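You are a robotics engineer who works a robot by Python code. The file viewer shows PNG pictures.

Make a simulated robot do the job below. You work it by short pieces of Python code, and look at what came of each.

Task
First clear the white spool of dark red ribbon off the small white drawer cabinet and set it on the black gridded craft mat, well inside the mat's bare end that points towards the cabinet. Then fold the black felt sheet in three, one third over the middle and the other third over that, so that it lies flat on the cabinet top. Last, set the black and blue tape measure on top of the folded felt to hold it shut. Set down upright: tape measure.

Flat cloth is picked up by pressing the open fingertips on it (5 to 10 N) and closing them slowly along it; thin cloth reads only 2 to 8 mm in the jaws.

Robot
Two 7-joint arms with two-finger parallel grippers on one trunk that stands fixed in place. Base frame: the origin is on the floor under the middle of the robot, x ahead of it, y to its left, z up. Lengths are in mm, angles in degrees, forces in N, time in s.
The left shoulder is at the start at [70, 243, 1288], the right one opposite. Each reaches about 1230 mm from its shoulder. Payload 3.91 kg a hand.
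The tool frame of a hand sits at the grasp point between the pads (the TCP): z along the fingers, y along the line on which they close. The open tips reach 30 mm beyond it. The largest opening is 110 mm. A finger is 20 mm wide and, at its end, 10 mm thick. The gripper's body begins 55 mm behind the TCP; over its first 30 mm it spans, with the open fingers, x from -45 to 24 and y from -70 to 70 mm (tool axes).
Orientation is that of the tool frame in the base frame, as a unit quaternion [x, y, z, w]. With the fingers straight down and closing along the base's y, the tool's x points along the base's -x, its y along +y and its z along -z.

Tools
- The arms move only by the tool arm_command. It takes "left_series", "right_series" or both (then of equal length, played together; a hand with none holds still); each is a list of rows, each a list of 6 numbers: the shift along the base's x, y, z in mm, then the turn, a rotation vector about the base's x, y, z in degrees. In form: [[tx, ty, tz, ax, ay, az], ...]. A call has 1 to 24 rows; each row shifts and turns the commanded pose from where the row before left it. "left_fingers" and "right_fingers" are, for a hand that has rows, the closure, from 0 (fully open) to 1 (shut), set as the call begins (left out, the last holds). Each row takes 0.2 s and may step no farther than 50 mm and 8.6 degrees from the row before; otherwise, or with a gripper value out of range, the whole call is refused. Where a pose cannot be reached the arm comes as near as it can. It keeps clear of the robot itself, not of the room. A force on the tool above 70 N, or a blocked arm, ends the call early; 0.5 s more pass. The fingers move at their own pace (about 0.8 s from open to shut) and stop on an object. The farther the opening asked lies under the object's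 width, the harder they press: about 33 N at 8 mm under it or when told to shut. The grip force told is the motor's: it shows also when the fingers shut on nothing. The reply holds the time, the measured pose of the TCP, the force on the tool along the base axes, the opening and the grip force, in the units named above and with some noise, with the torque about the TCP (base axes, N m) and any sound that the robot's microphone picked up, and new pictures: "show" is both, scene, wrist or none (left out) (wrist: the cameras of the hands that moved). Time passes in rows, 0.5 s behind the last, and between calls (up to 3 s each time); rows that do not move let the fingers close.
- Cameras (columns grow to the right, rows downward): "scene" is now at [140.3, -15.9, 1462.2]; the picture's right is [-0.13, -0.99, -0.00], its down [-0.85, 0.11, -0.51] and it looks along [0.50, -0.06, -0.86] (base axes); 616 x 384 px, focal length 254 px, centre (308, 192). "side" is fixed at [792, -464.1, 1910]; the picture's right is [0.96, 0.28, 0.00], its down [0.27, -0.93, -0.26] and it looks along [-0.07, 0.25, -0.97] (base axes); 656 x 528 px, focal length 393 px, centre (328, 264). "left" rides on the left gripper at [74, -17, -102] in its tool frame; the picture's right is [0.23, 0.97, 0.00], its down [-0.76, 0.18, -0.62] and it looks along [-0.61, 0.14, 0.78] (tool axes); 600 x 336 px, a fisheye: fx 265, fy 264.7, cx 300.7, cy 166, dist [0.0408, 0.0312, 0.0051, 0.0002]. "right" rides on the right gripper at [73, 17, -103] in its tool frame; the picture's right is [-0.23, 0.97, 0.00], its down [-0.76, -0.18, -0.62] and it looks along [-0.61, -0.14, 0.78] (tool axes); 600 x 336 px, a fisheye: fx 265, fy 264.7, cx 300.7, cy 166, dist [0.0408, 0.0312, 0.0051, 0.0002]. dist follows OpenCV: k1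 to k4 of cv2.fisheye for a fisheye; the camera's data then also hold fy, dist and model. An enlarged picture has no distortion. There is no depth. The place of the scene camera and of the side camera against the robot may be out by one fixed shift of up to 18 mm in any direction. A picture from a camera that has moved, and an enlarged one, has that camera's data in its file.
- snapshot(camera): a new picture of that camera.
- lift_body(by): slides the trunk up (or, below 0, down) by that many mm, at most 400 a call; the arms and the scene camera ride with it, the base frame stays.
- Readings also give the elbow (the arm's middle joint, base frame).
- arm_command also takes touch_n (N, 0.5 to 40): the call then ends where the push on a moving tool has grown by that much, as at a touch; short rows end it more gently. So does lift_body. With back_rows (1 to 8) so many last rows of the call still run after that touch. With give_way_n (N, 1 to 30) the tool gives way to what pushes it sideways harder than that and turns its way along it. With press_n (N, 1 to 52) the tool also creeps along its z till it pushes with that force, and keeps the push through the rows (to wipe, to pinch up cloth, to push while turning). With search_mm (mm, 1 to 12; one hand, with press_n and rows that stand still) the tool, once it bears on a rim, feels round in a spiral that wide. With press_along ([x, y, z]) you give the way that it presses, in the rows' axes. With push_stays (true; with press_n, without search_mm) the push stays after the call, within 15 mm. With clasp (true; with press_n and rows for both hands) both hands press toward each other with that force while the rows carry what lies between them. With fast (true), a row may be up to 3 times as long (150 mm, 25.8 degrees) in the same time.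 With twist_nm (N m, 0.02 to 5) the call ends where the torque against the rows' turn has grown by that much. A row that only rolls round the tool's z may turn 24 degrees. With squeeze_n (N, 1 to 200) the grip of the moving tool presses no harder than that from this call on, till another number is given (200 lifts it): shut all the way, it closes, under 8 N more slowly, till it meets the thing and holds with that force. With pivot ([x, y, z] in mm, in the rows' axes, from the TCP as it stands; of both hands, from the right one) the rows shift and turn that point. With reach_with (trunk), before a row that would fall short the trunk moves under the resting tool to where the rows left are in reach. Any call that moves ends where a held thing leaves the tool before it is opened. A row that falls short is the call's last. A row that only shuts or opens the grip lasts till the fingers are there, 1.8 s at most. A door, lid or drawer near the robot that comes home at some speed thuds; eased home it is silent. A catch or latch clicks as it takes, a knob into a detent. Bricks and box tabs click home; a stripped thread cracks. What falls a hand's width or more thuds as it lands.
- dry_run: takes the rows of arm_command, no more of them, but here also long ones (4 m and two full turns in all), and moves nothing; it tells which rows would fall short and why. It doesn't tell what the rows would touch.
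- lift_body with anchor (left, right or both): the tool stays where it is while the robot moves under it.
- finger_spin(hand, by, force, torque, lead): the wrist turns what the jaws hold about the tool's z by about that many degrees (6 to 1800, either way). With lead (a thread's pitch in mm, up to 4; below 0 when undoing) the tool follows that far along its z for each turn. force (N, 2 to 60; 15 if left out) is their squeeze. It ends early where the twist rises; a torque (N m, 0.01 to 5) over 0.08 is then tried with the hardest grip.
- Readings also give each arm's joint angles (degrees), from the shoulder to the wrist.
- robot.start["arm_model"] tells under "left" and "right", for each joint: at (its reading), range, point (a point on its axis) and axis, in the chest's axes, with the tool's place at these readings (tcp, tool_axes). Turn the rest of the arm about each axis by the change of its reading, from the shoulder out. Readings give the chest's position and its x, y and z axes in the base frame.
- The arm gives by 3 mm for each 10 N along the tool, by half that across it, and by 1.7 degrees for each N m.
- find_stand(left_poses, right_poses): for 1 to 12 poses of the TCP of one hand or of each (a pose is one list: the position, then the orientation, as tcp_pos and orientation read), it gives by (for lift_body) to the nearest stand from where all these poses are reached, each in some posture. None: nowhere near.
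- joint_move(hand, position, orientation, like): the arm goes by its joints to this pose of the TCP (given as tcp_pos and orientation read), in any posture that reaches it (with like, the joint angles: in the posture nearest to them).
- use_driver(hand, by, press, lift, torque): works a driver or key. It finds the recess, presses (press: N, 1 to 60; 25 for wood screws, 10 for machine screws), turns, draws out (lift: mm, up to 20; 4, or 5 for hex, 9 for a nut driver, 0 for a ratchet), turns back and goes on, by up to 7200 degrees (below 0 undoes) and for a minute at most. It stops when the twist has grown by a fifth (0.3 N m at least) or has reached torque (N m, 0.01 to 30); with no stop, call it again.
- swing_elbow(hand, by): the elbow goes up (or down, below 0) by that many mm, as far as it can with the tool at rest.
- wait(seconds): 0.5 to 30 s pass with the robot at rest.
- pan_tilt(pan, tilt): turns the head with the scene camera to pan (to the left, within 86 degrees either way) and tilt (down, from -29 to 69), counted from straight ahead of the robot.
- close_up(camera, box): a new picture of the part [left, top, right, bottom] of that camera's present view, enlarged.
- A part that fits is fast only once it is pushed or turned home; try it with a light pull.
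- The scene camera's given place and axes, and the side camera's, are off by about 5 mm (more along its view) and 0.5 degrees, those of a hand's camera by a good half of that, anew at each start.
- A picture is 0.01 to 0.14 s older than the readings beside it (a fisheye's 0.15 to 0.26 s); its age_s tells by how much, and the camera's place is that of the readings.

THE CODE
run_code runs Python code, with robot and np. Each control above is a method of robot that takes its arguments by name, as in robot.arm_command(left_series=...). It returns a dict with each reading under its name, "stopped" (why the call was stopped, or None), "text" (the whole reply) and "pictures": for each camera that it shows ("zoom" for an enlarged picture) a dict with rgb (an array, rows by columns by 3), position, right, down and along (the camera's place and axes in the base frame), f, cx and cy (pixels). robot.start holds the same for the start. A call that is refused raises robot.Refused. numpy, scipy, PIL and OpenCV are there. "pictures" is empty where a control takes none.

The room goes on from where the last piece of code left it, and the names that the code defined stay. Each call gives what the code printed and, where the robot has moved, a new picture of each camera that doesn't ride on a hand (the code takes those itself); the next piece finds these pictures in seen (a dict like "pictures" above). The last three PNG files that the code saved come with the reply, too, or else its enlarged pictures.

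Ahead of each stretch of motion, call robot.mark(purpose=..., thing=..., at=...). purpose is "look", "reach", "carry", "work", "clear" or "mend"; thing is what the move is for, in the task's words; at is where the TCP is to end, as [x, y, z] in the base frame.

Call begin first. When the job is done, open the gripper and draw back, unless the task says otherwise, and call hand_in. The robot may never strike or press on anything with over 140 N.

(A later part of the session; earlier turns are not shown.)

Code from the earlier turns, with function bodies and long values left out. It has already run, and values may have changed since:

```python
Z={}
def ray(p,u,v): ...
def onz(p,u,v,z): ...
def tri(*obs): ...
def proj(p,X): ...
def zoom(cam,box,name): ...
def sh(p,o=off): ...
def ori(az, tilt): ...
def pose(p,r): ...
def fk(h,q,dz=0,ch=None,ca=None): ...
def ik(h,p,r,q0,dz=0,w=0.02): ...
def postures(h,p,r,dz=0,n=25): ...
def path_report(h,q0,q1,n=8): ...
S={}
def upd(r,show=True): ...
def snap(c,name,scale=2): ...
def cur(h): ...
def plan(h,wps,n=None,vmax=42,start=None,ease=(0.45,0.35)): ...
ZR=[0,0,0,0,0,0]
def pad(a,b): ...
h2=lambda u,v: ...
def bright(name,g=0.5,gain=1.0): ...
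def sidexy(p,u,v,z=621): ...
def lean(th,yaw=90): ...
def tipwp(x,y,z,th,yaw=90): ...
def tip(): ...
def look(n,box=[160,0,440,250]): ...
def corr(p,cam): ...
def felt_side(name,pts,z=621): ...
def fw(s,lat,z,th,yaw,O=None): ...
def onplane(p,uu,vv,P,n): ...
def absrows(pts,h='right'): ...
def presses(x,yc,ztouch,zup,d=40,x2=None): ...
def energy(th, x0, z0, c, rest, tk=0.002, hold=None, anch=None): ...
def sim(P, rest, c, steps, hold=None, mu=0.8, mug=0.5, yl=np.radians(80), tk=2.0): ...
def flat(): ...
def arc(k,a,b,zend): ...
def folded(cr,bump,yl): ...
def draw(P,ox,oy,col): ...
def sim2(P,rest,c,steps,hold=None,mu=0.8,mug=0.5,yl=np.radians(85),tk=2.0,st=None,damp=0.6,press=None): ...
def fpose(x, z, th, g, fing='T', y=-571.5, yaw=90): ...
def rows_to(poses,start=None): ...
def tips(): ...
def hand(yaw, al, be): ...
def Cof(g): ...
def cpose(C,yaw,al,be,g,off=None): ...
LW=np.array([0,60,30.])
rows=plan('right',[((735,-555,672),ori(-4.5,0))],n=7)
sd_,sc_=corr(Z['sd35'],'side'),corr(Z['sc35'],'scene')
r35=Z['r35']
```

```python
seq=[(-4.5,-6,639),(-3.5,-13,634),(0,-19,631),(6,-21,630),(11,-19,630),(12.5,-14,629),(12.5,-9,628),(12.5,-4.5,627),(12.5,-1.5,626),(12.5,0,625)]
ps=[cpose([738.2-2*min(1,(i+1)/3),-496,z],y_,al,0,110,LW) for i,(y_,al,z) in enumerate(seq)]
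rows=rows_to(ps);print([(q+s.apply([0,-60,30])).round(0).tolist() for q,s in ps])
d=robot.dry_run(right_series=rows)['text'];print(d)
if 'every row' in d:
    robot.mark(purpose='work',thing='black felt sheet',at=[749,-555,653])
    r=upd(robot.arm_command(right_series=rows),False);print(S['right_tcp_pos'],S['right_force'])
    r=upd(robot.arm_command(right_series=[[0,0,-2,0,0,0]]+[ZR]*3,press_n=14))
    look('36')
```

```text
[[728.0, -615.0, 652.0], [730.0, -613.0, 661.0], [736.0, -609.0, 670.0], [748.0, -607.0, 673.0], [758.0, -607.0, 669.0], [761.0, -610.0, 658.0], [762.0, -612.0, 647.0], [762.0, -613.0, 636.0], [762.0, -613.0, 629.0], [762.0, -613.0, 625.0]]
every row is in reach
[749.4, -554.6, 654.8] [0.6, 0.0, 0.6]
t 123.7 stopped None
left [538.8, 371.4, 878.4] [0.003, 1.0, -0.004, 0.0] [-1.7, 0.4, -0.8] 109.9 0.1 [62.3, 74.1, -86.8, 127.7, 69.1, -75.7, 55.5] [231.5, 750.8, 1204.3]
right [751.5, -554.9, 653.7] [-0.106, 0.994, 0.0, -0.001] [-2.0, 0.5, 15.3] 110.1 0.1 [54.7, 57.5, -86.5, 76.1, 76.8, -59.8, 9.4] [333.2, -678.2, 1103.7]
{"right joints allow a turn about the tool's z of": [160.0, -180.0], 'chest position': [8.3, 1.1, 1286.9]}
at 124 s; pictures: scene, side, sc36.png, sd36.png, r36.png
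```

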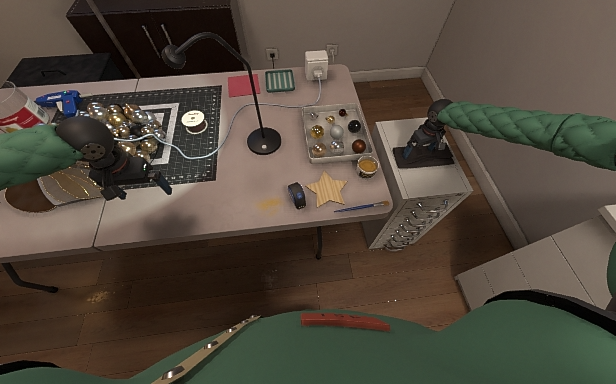

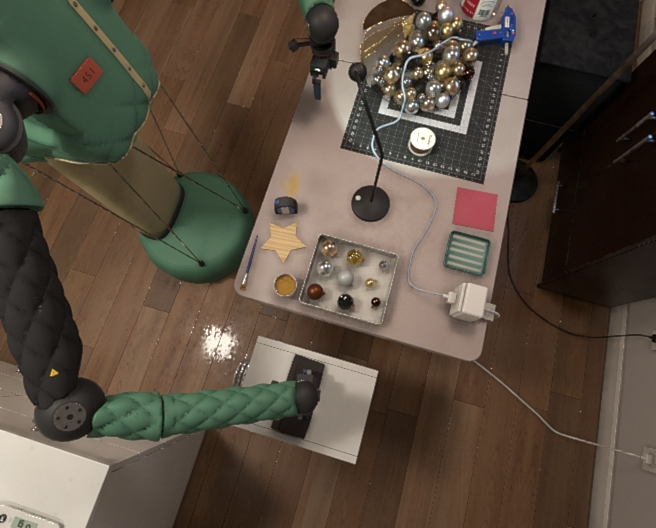

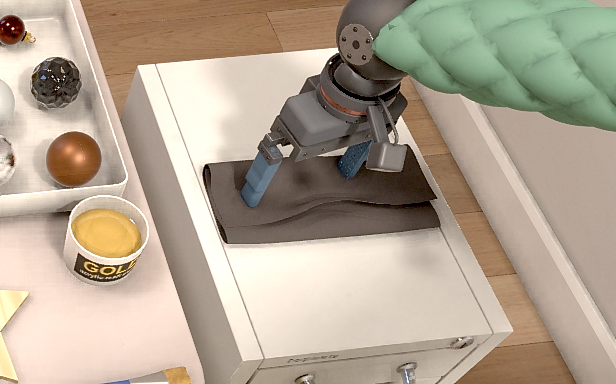

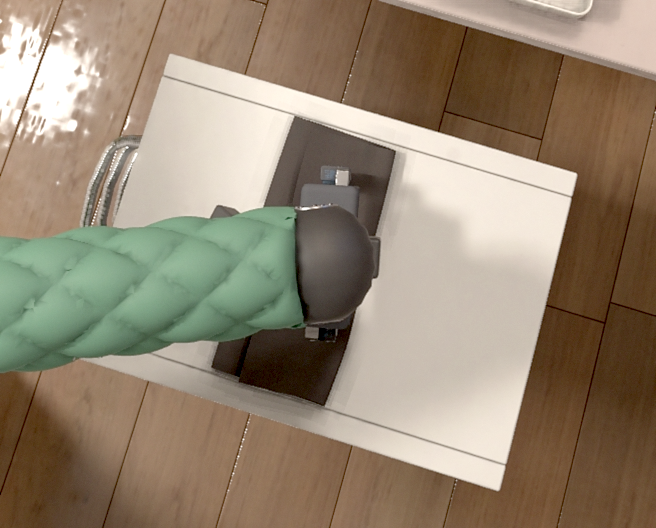

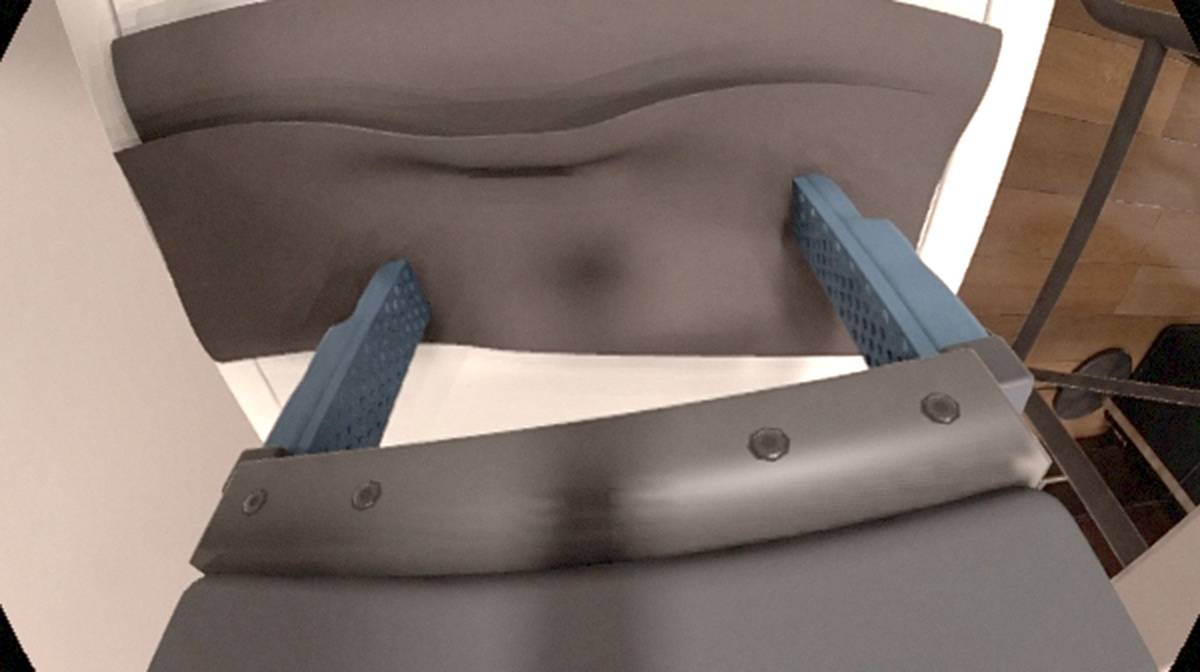

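```python
sd_,sc_=corr(Z['sd36'],'side'),corr(Z['sc36'],'scene');r36=Z['r36']
print('R corner',tri((sd_,239,381),(sc_,436,199),(r36,*h2(114,153))))
print('apex',felt_side('sd36',[(396,151),(325,405),(349,340)],627),'fold1',felt_side('sd36',[(295,116),(212,367)],627))
print([onz(r36,*h2(*q),z).round(1) for q,z in[((860,355),635),((600,353),630),((430,343),623),((220,360),630)]],[onz(r36,*h2(*q),627).round(1) for q in[(1000,32),(270,2),(112,42)]])
print([onz(r36,*h2(*q),642).round(1) for q in[(930,92),(780,84),(500,137),(280,121)]])
zoom('scene',[390,140,425,175],'scK');bright('scK',0.6,3.5)
zoom('side',[265,345,335,445],'sdK');bright('sdK',0.6,3.5)
```

```text
R corner (array([ 700.7, -685.9,  640.5]), [3.1, 1.6, 1.6])
apex [array([ 780.9, -459.3]), array([ 780.9, -684.3]), array([ 785.9, -627.3])] fold1 [array([ 682.3, -454.9]), array([ 675.7, -682.1])]
[array([ 780.2, -470.6,  635. ]), array([ 781.6, -555. ,  630. ]), array([ 782.5, -612.1,  623. ]), array([ 784.1, -697. ,  630. ])] [array([ 678.9, -450.4,  627. ]), array([ 672., -633.,  627.]), array([ 671.3, -687.3,  627. ])]
[array([ 694.6, -477.6,  642. ]), array([ 696.3, -514.7,  642. ]), array([ 708.3, -575.7,  642. ]), array([ 699.1, -628.6,  642. ])]
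at 124 s; pictures: scK.png, sdK.png
```

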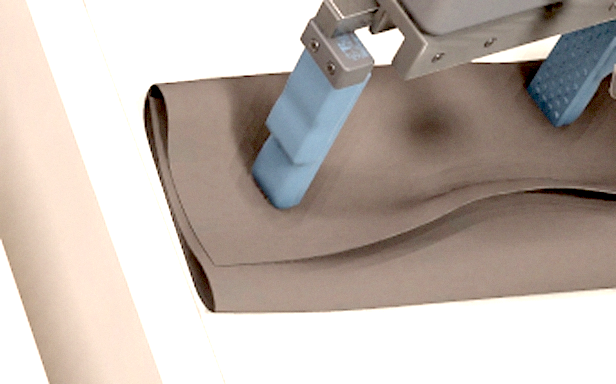

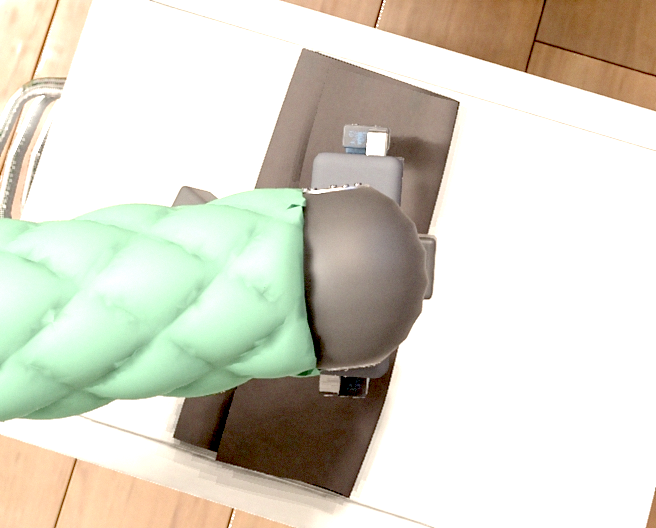

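```python
TW=np.array([0,-60,30.])
def two(Lx,Tx,Lz,Tz,ypiv,piv):
    al=np.degrees(np.arcsin((Lz-Tz)/120));hz=120*np.cos(np.radians(al));yaw=np.degrees(np.arcsin((Tx-Lx)/hz))
    return cpose([Tx,ypiv,Tz],yaw,al,0,110,TW) if piv=='T' else cpose([Lx,ypiv,Lz],yaw,al,0,110,LW)
def show(ps): print([((q+s.apply(LW)).round(0).tolist(),(q+s.apply(TW)).round(0).tolist()) for q,s in ps])
def ft():
    p,r_=cur('right');print('L',(p+r_.apply(LW)).round(1),'T',(p+r_.apply(TW)).round(1))
ft()
ps=[two(738,764,632,632,-613,'T'),two(736,760,639,639,-613,'T'),two(730,750,639,639,-613,'T'),two(724,740,639,638,-613,'T'),two(723,738,645,635,-613,'T'),
    two(724,738,657,632,-613,'T'),two(731,738,668,631,-613,'T'),two(745,738,671,631,-613,'T'),two(759,738,668,631,-613,'T'),two(769,738,660,631,-613,'T'),two(772,738,649,632,-613,'T'),two(771,738,640,633,-613,'T'),two(770,738,637,634,-613,'T')]
st=(cur('right')[0]+[-1.5,0,-4],cur('right')[1])
rows=rows_to(ps,st);A_=np.array(rows);print(np.linalg.norm(A_[:,3:],axis=1).max());show(ps[-1:])
d=robot.dry_run(right_series=rows)['text'];print(d)
if 'every row' in d:
    robot.mark(purpose='work',thing='black felt sheet',at=[754,-555,666])
    r=upd(robot.arm_command(right_series=rows));ft()
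    look('37')
```

```text
L [ 738.8 -496.3  623.7] T [ 764.1 -613.6  623.7]
7.253076657529548
[([770.0, -497.0, 637.0], [738.0, -613.0, 634.0])]
every row is in reach
t 126.7 stopped None
left [539.0, 370.4, 879.2] [0.003, 1.0, -0.004, 0.0] [-0.6, 0.6, -0.1] 109.9 0.1 [62.3, 74.3, -86.8, 128.0, 69.1, -75.8, 55.6] [233.3, 751.1, 1202.5]
right [753.9, -555.8, 662.4] [0.135, 0.991, 0.013, 0.001] [-0.1, 0.4, -0.8] 110.2 0.2 [55.1, 58.3, -86.1, 76.8, 78.4, -59.6, 36.1] [330.3, -683.0, 1107.6]
{"right joints allow a turn about the tool's z of": [140.0, -200.0], 'chest position': [9.6, -0.4, 1286.2]}
L [ 770.1 -497.2  634. ] T [ 738.  -612.8  630.8]
at 127 s; pictures: scene, side, sc37.png, sd37.png, r37.png
```

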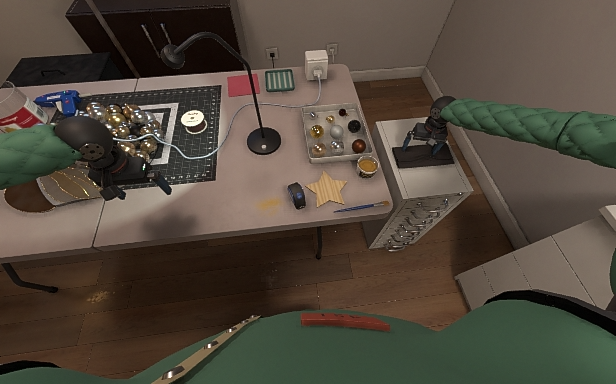

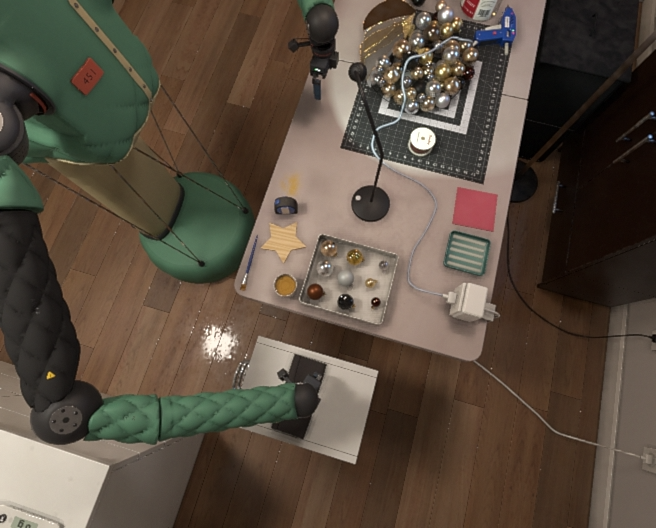

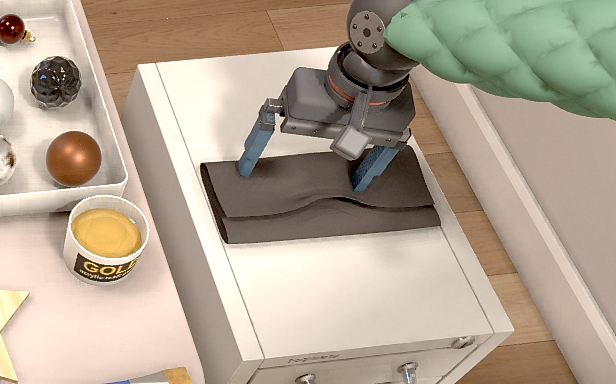

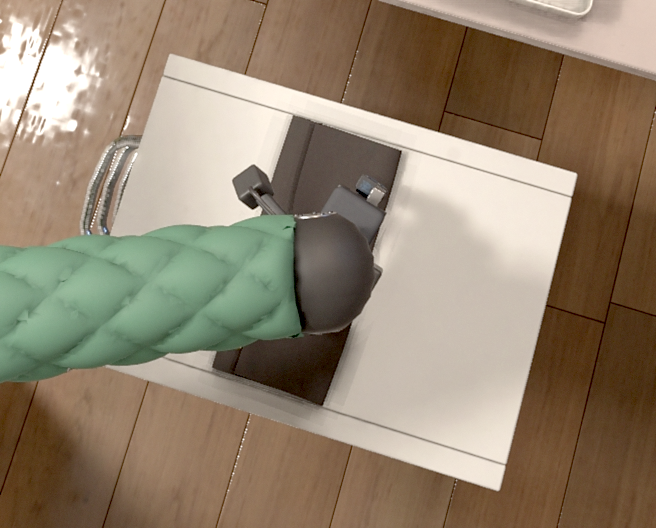

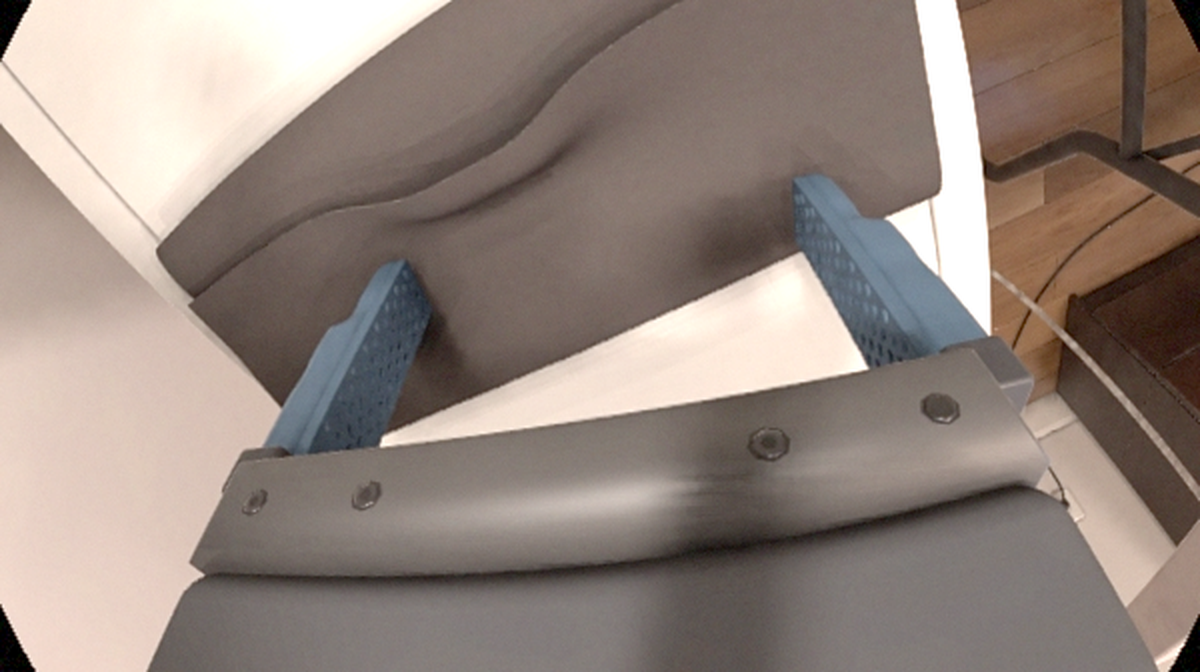

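```python
sd_,sc_=corr(Z['sd37'],'side'),corr(Z['sc37'],'scene');r37=Z['r37']
print('R corner',tri((sd_,233,374),(sc_,433,205),(r37,*h2(189,305))),'L corner',tri((sd_,314,122),(sc_,226,217)))
print('apex',felt_side('sd37',[(402,150),(322,405),(348,335),(380,225)],630),'fold1',felt_side('sd37',[(294,115),(212,367)],627))
print([onz(r37,*h2(*q),z).round(1) for q,z in[((940,192),632),((803,253),630),((600,342),632),((385,435),632)]],[onz(r37,*h2(*q),627).round(1) for q in[(448,2),(300,120),(157,250)]])
zoom('scene',[390,140,415,172],'scK');bright('scK',0.6,4)
zoom('side',[285,345,335,385],'sdK');bright('sdK',0.6,3.5)
zoom('side',[268,410,318,445],'sdL');bright('sdL',0.6,4.5)
```

```text
R corner (array([ 695. , -681.6,  638. ]), [1.6, 1.7, 1.5]) L corner (array([ 701.9, -455.6,  644.4]), [0.2, 0.2])
apex [array([ 786., -457.]), array([ 778.4, -684.5]), array([ 783.9, -623.2]), array([ 785. , -525.8])] fold1 [array([ 681.1, -454.3]), array([ 675.7, -682.1])]
[array([ 783.7, -453.5,  632. ]), array([ 785.2, -501.2,  630. ]), array([ 783.4, -571.8,  632. ]), array([ 782.9, -669.7,  632. ])] [array([ 675. , -554.5,  627. ]), array([ 675.9, -607.9,  627. ]), array([ 673.7, -689. ,  627. ])]
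at 127 s; pictures: scK.png, sdK.png, sdL.png
```

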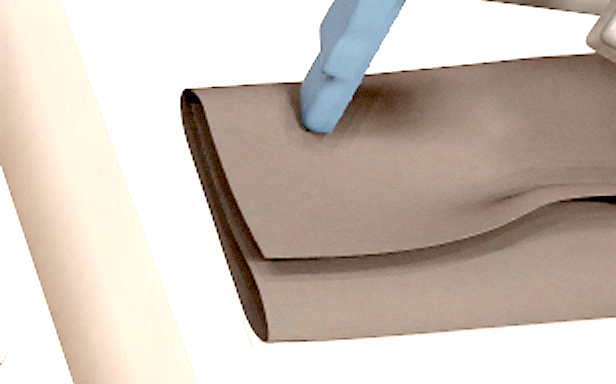

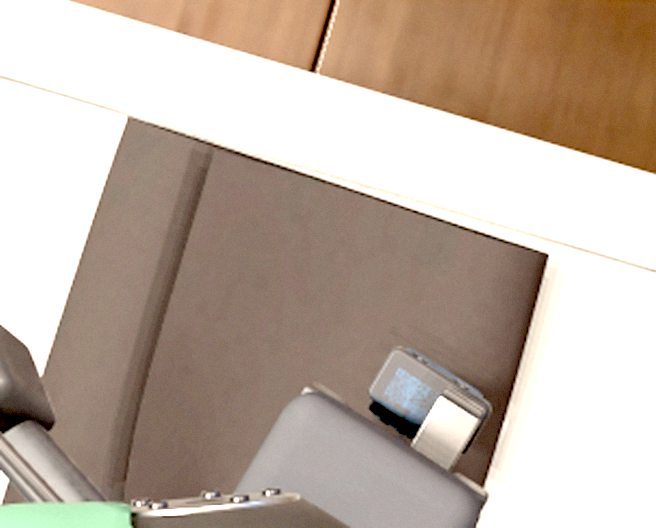

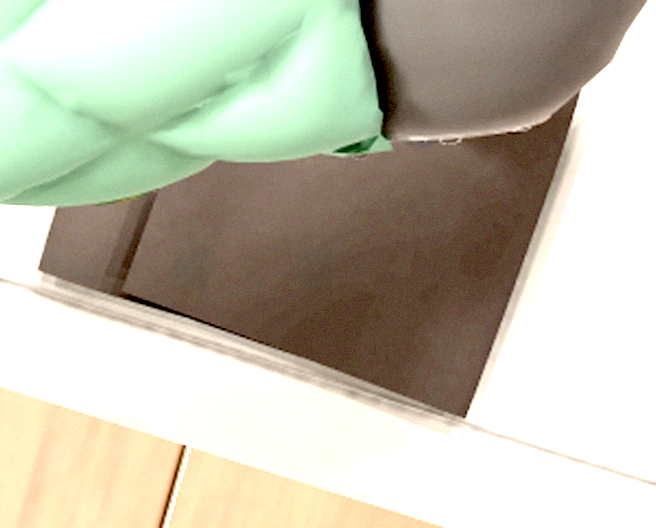

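```python
ps=[two(769,738,633,638,-497,'L'),two(765,738,633,650,-497,'L'),two(760,743,633,660,-497,'L'),two(756,753,633,665,-497,'L'),two(755,766,632,663,-497,'L'),
    two(755,776,632,655,-497,'L'),two(755,778,632,644,-497,'L'),two(755,775,632,637,-497,'L'),two(755,769,632,634,-497,'L'),two(755,764,632,633,-497,'L')]
rows=rows_to(ps);A_=np.array(rows);print(np.linalg.norm(A_[:,3:],axis=1).max())
d=robot.dry_run(right_series=rows)['text'];print(d)
if 'every row' in d:
    robot.mark(purpose='work',thing='black felt sheet',at=[760,-557,662])
    r=upd(robot.arm_command(right_series=rows));ft()
    look('38')
```

```text
7.3017127442813035
every row is in reach
t 129.1 stopped None
left [539.0, 370.3, 879.2] [0.003, 1.0, -0.004, 0.0] [-0.1, 1.1, 0.1] 109.9 0.0 [62.2, 74.2, -86.8, 127.9, 69.0, -75.7, 55.6] [231.1, 753.6, 1206.7]
right [759.4, -557.1, 662.7] [-0.039, 0.999, -0.003, 0.001] [0.3, 0.3, 0.7] 110.2 0.1 [57.6, 57.5, -89.7, 76.2, 77.9, -59.5, 17.6] [340.6, -677.5, 1114.6]
{"right joints allow a turn about the tool's z of": [150.0, -190.0], 'chest position': [10.6, -0.8, 1287.8]}
L [ 754.8 -497.5  632.3] T [ 764.1 -617.1  633.1]
at 129 s; pictures: scene, side, sc38.png, sd38.png, r38.png
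```

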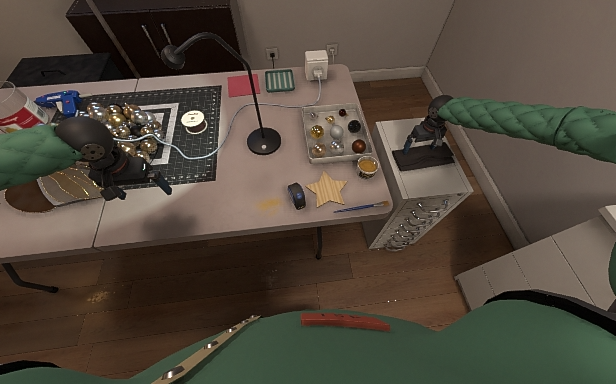

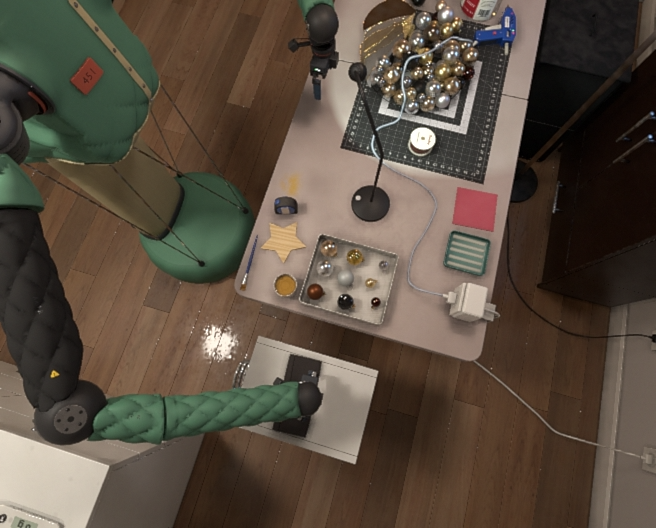

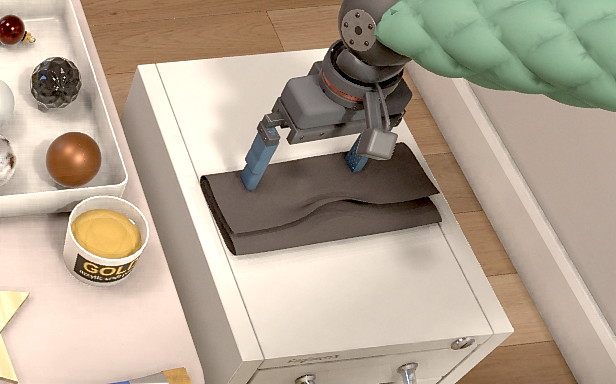

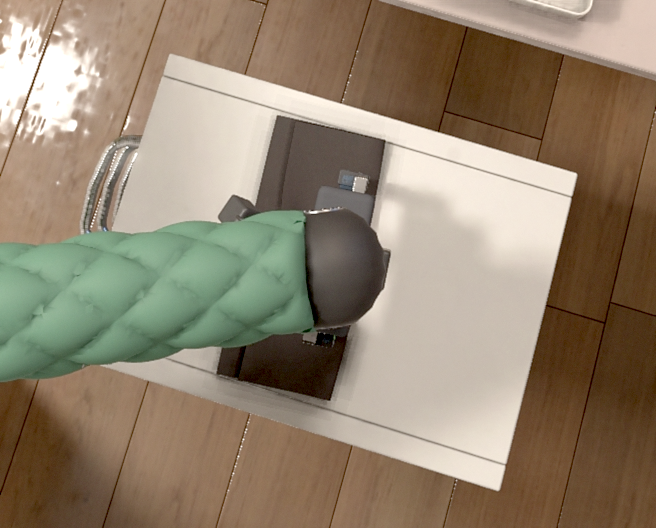

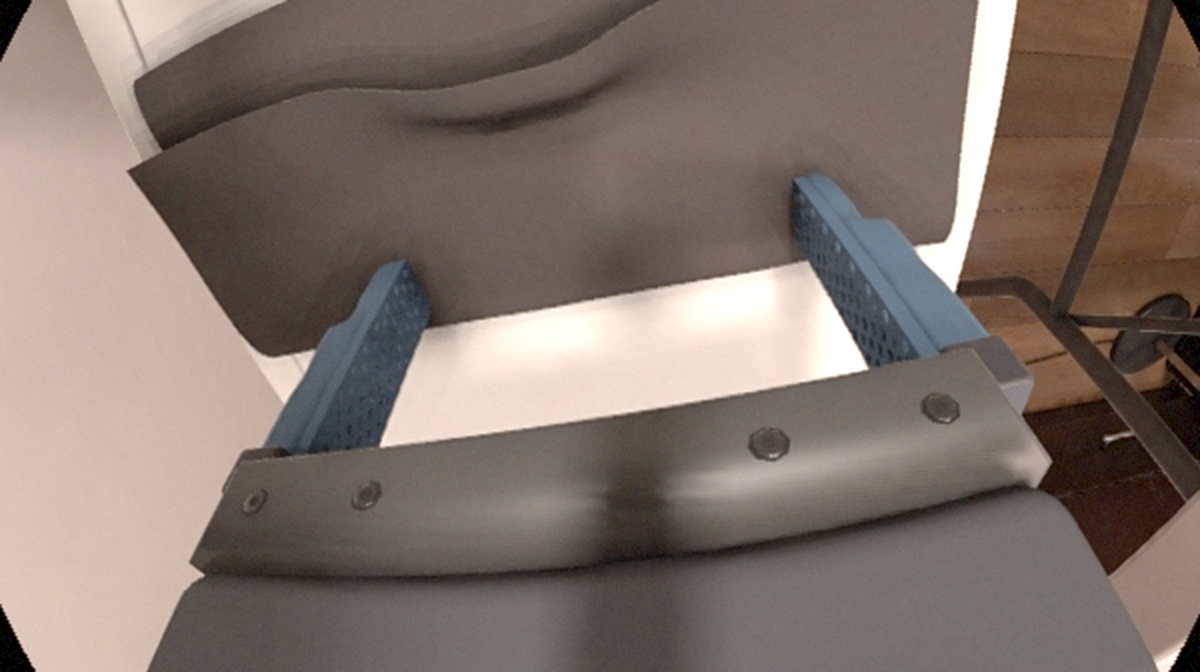

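```python
print('apex',felt_side('sd38',[(385,141),(330,400),(349,335),(374,218)],630),'fold1',felt_side('sd38',[(277,115),(217,374)],627),'edge',felt_side('sd38',[(295,118),(238,379)],642))
r=upd(robot.arm_command(right_series=[[0,0,-4,0,0,0],[0,0,-3,0,0,0],[0,0,-2,0,0,0]]+[ZR]*4,press_n=18),False);ft();print(S['right_force'])
look('39')
```

```text
apex [array([ 768.7, -453.6]), array([ 784. , -678.7]), array([ 784.7, -622.9]), array([ 778.1, -521.4])] fold1 [array([ 666. , -458.6]), array([ 681.8, -686.3])] edge [array([ 684.1, -456.8]), array([ 702. , -682.6])]
L [ 755.7 -496.5  622.8] T [ 765.  -616.1  622.8]
[-3.9, -0.5, 17.7]
at 131 s; pictures: scene, side, sc39.png, sd39.png, r39.png
```

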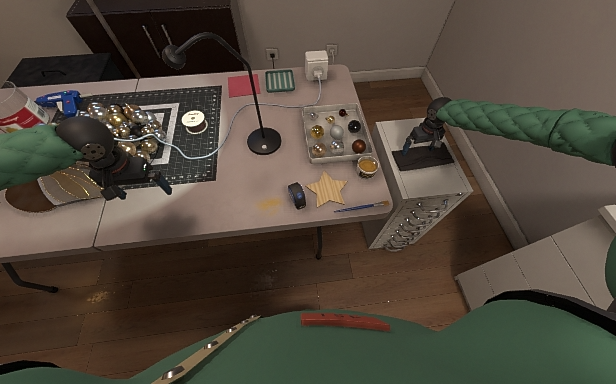

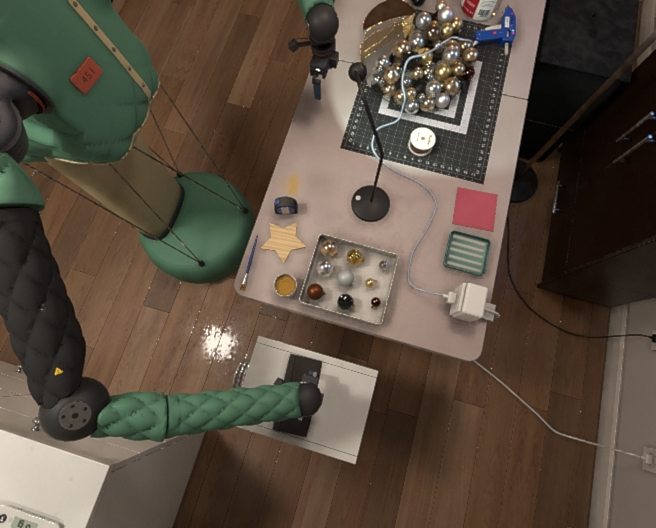

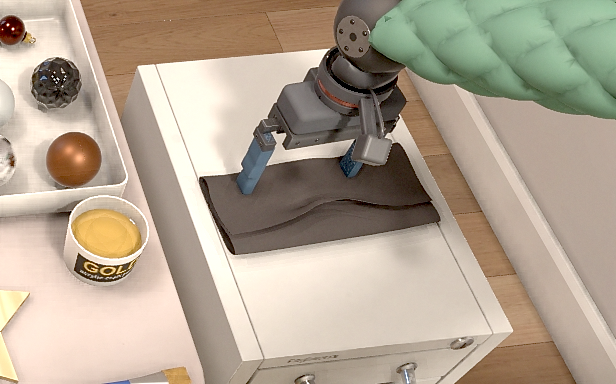

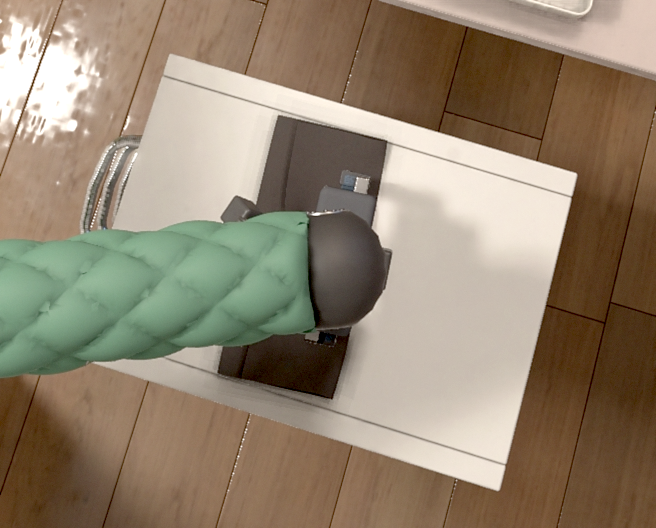

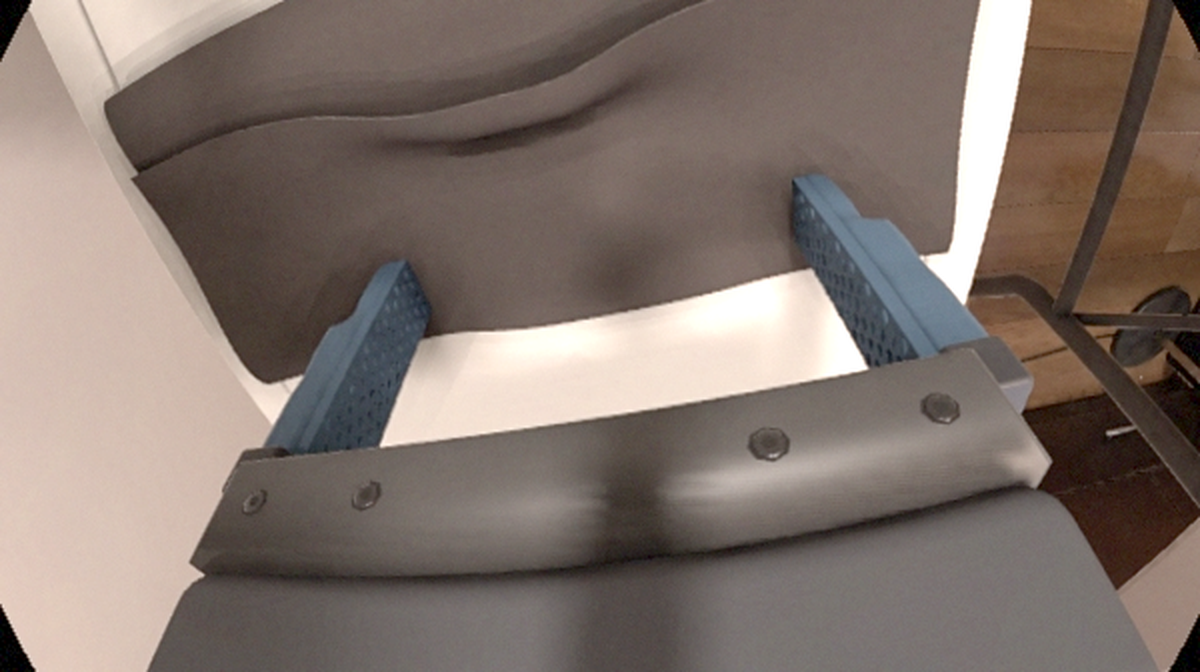

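```python
r=upd(robot.arm_command(right_series=[[0,0,z,0,0,0] for z in (5,6,7,7,6,4)]),False);ft()
look('40')
zoom('scene',[388,140,420,175],'scK');bright('scK',0.6,4)
```

```text
L [ 754.4 -497.4  650.3] T [ 764.2 -617.   651.3]
at 132 s; pictures: scene, side, sd40.png, r40.png, scK.png
```

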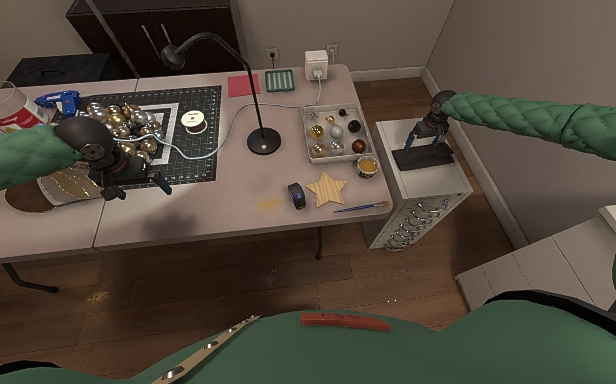

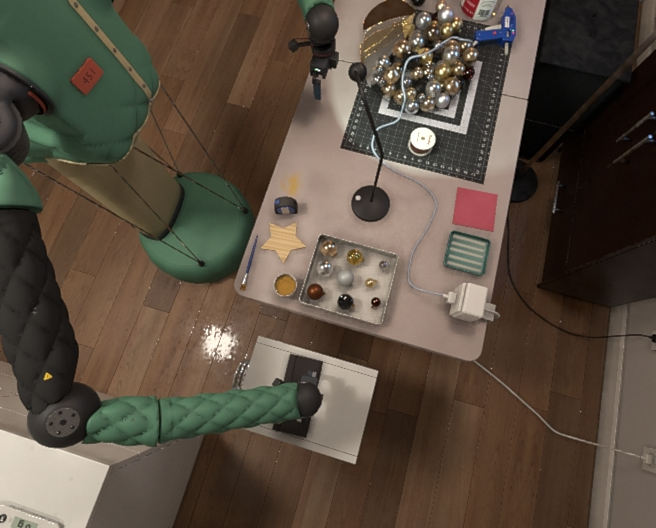

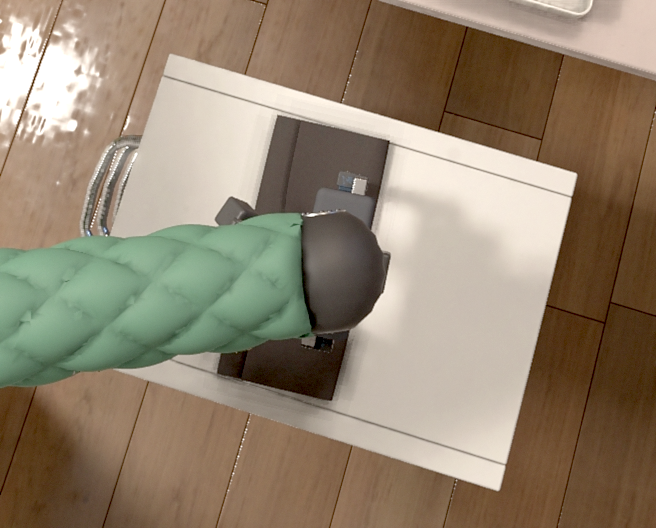

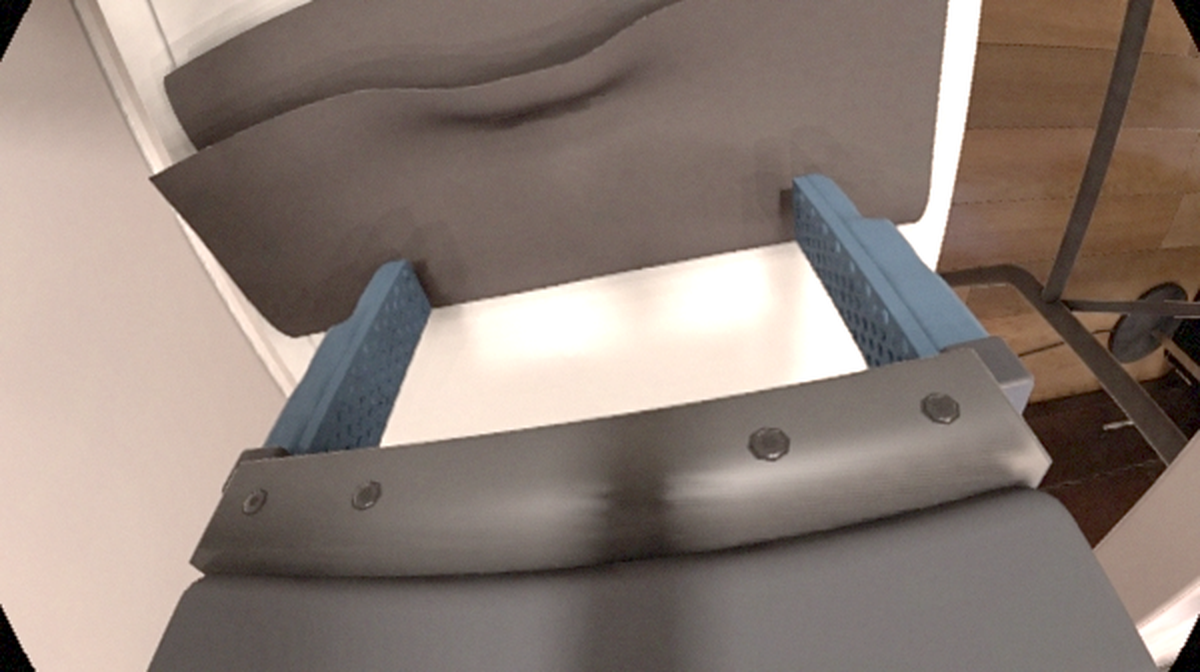

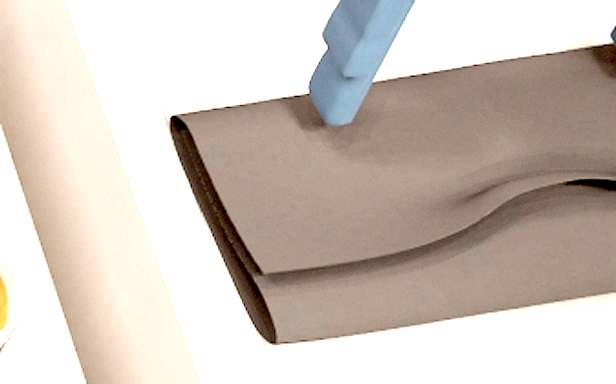

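```python
zt=653;zu=679
pts=[(761,-540,zu),(762,-531,zu-6),(762,-531,zt+8),(762,-531,zt+1),(762,-531,zt-3),(762,-531,zt-4),(762,-531,zt-4),(762,-531,zt+8),(763,-540,zu-1),
     (765,-570,zu+2),(766,-597,zu),(766.5,-604,zu-8),(766.5,-604,zt+8),(766.5,-604,zt+1),(766.5,-604,zt-3),(766.5,-604,zt-4),(766.5,-604,zt-4),(766.5,-604,zt+6),(766,-603,zt+22),(763,-598,zt+45),(757,-585,zt+70)]
robot.mark(purpose='work',thing='black felt sheet',at=[766,-604,650])
r=upd(robot.arm_command(right_series=absrows(pts)));ft()
look('41')
```

```text
t 137.1 stopped None
left [538.8, 371.3, 880.5] [0.003, 1.0, -0.004, 0.0] [-0.3, -0.1, 0.1] 109.9 0.0 [62.1, 74.2, -86.8, 127.8, 69.0, -75.7, 55.6] [231.1, 750.2, 1205.3]
right [757.1, -583.8, 722.4] [-0.041, 0.999, -0.004, 0.0] [-0.7, -0.1, 0.9] 110.2 0.1 [59.8, 61.8, -87.5, 79.8, 78.8, -63.5, 15.9] [319.7, -698.1, 1146.3]
{"right joints allow a turn about the tool's z of": [160.0, -180.0], 'chest position': [8.3, 0.2, 1288.3]}
L [ 752.2 -524.2  691.9] T [ 762.  -643.8  692.9]
at 137 s; pictures: scene, side, sc41.png, sd41.png, r41.png
```

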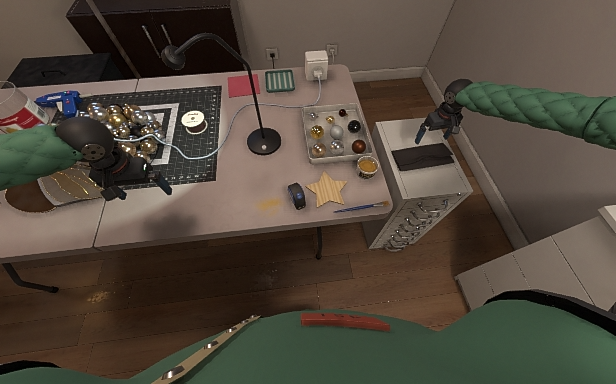

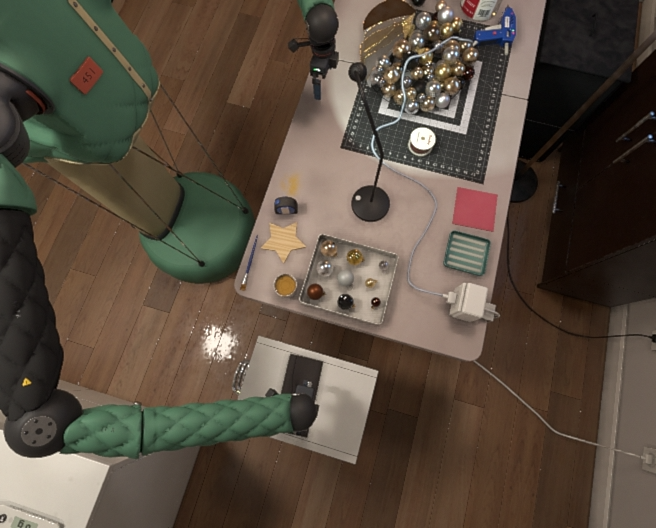

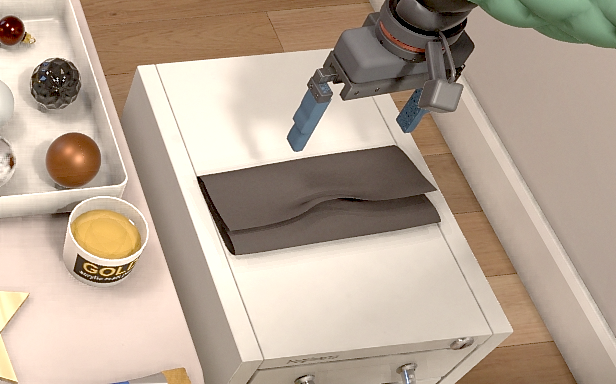

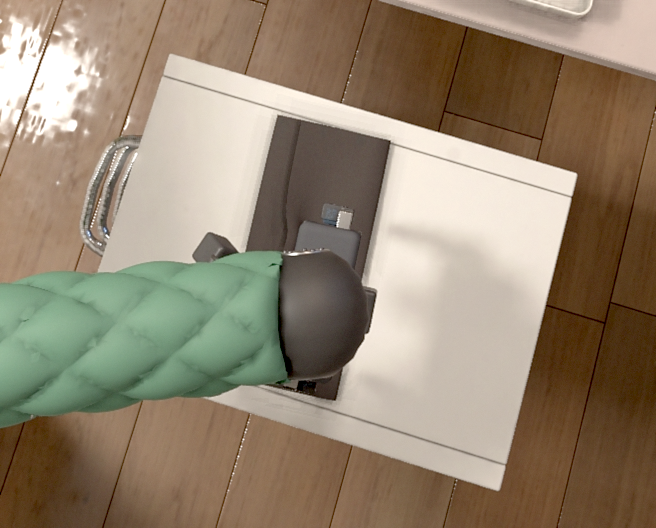

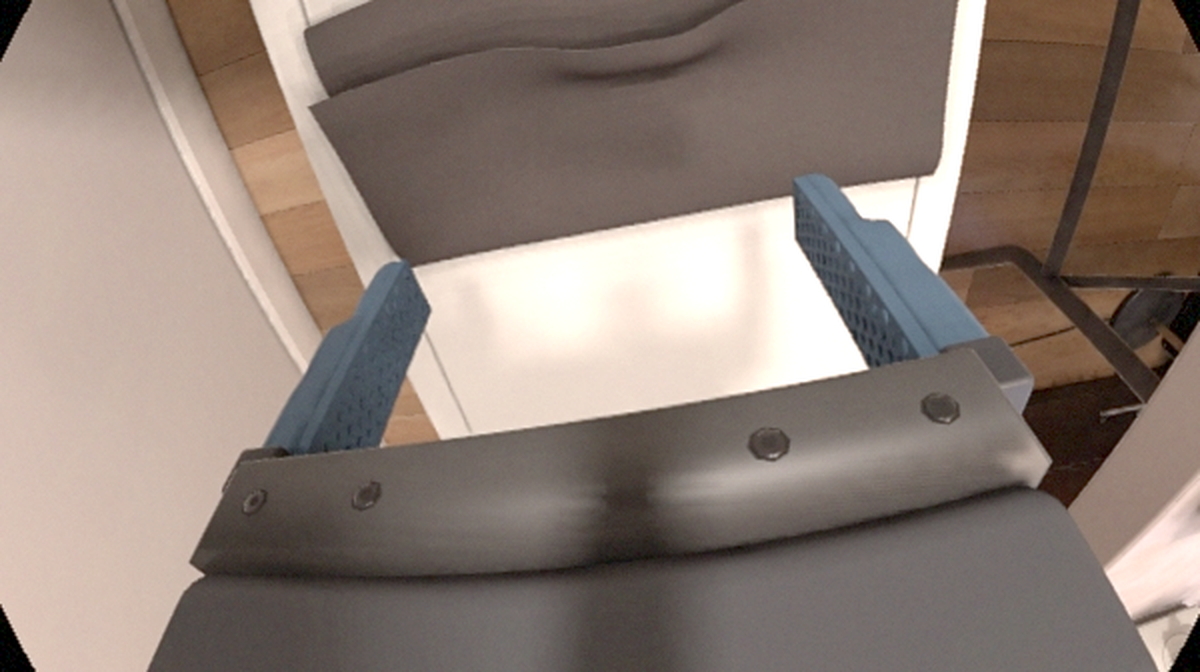

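```python
rows=plan('right',[((735,-540,790),ori(6,0)),((680,-430,865),ori(9,0)),((590,-220,890),ori(13,0)),((535,-60,880),ori(16,0)),((530,-37,862),ori(16.5,0))],vmax=44)
d=robot.dry_run(right_series=rows)['text'];print(len(rows),d)
if 'every row' in d:
    robot.mark(purpose='reach',thing='black and blue tape measure',at=[530,-37,785])
    r=upd(robot.arm_command(right_series=rows,right_fingers=0.32))
    zoom('side',[255,335,345,450],'sd42');bright('sd42',0.6,2.5)
    snap('right','r42');zoom('right',[220,20,390,190],'r42z')
```

```text
18 every row is in reach
t 141.7 stopped None
left [539.8, 372.0, 879.3] [0.003, 1.0, -0.004, 0.0] [0.5, 0.2, -0.8] 109.9 0.1 [62.2, 74.1, -86.7, 128.0, 68.9, -75.9, 55.8] [231.1, 750.2, 1205.3]
right [531.3, -37.3, 861.6] [-0.139, 0.99, -0.002, -0.001] [0.4, -0.5, -0.6] 74.8 0.0 [64.0, 36.8, -91.3, 124.9, 62.9, -88.3, 72.9] [477.3, -534.3, 1087.8]
{"right joints allow a turn about the tool's z of": [120.0, -260.0], 'chest position': [9.4, 2.8, 1288.8]}
at 142 s; pictures: scene, side, sd42.png, r42.png, r42z.png
```

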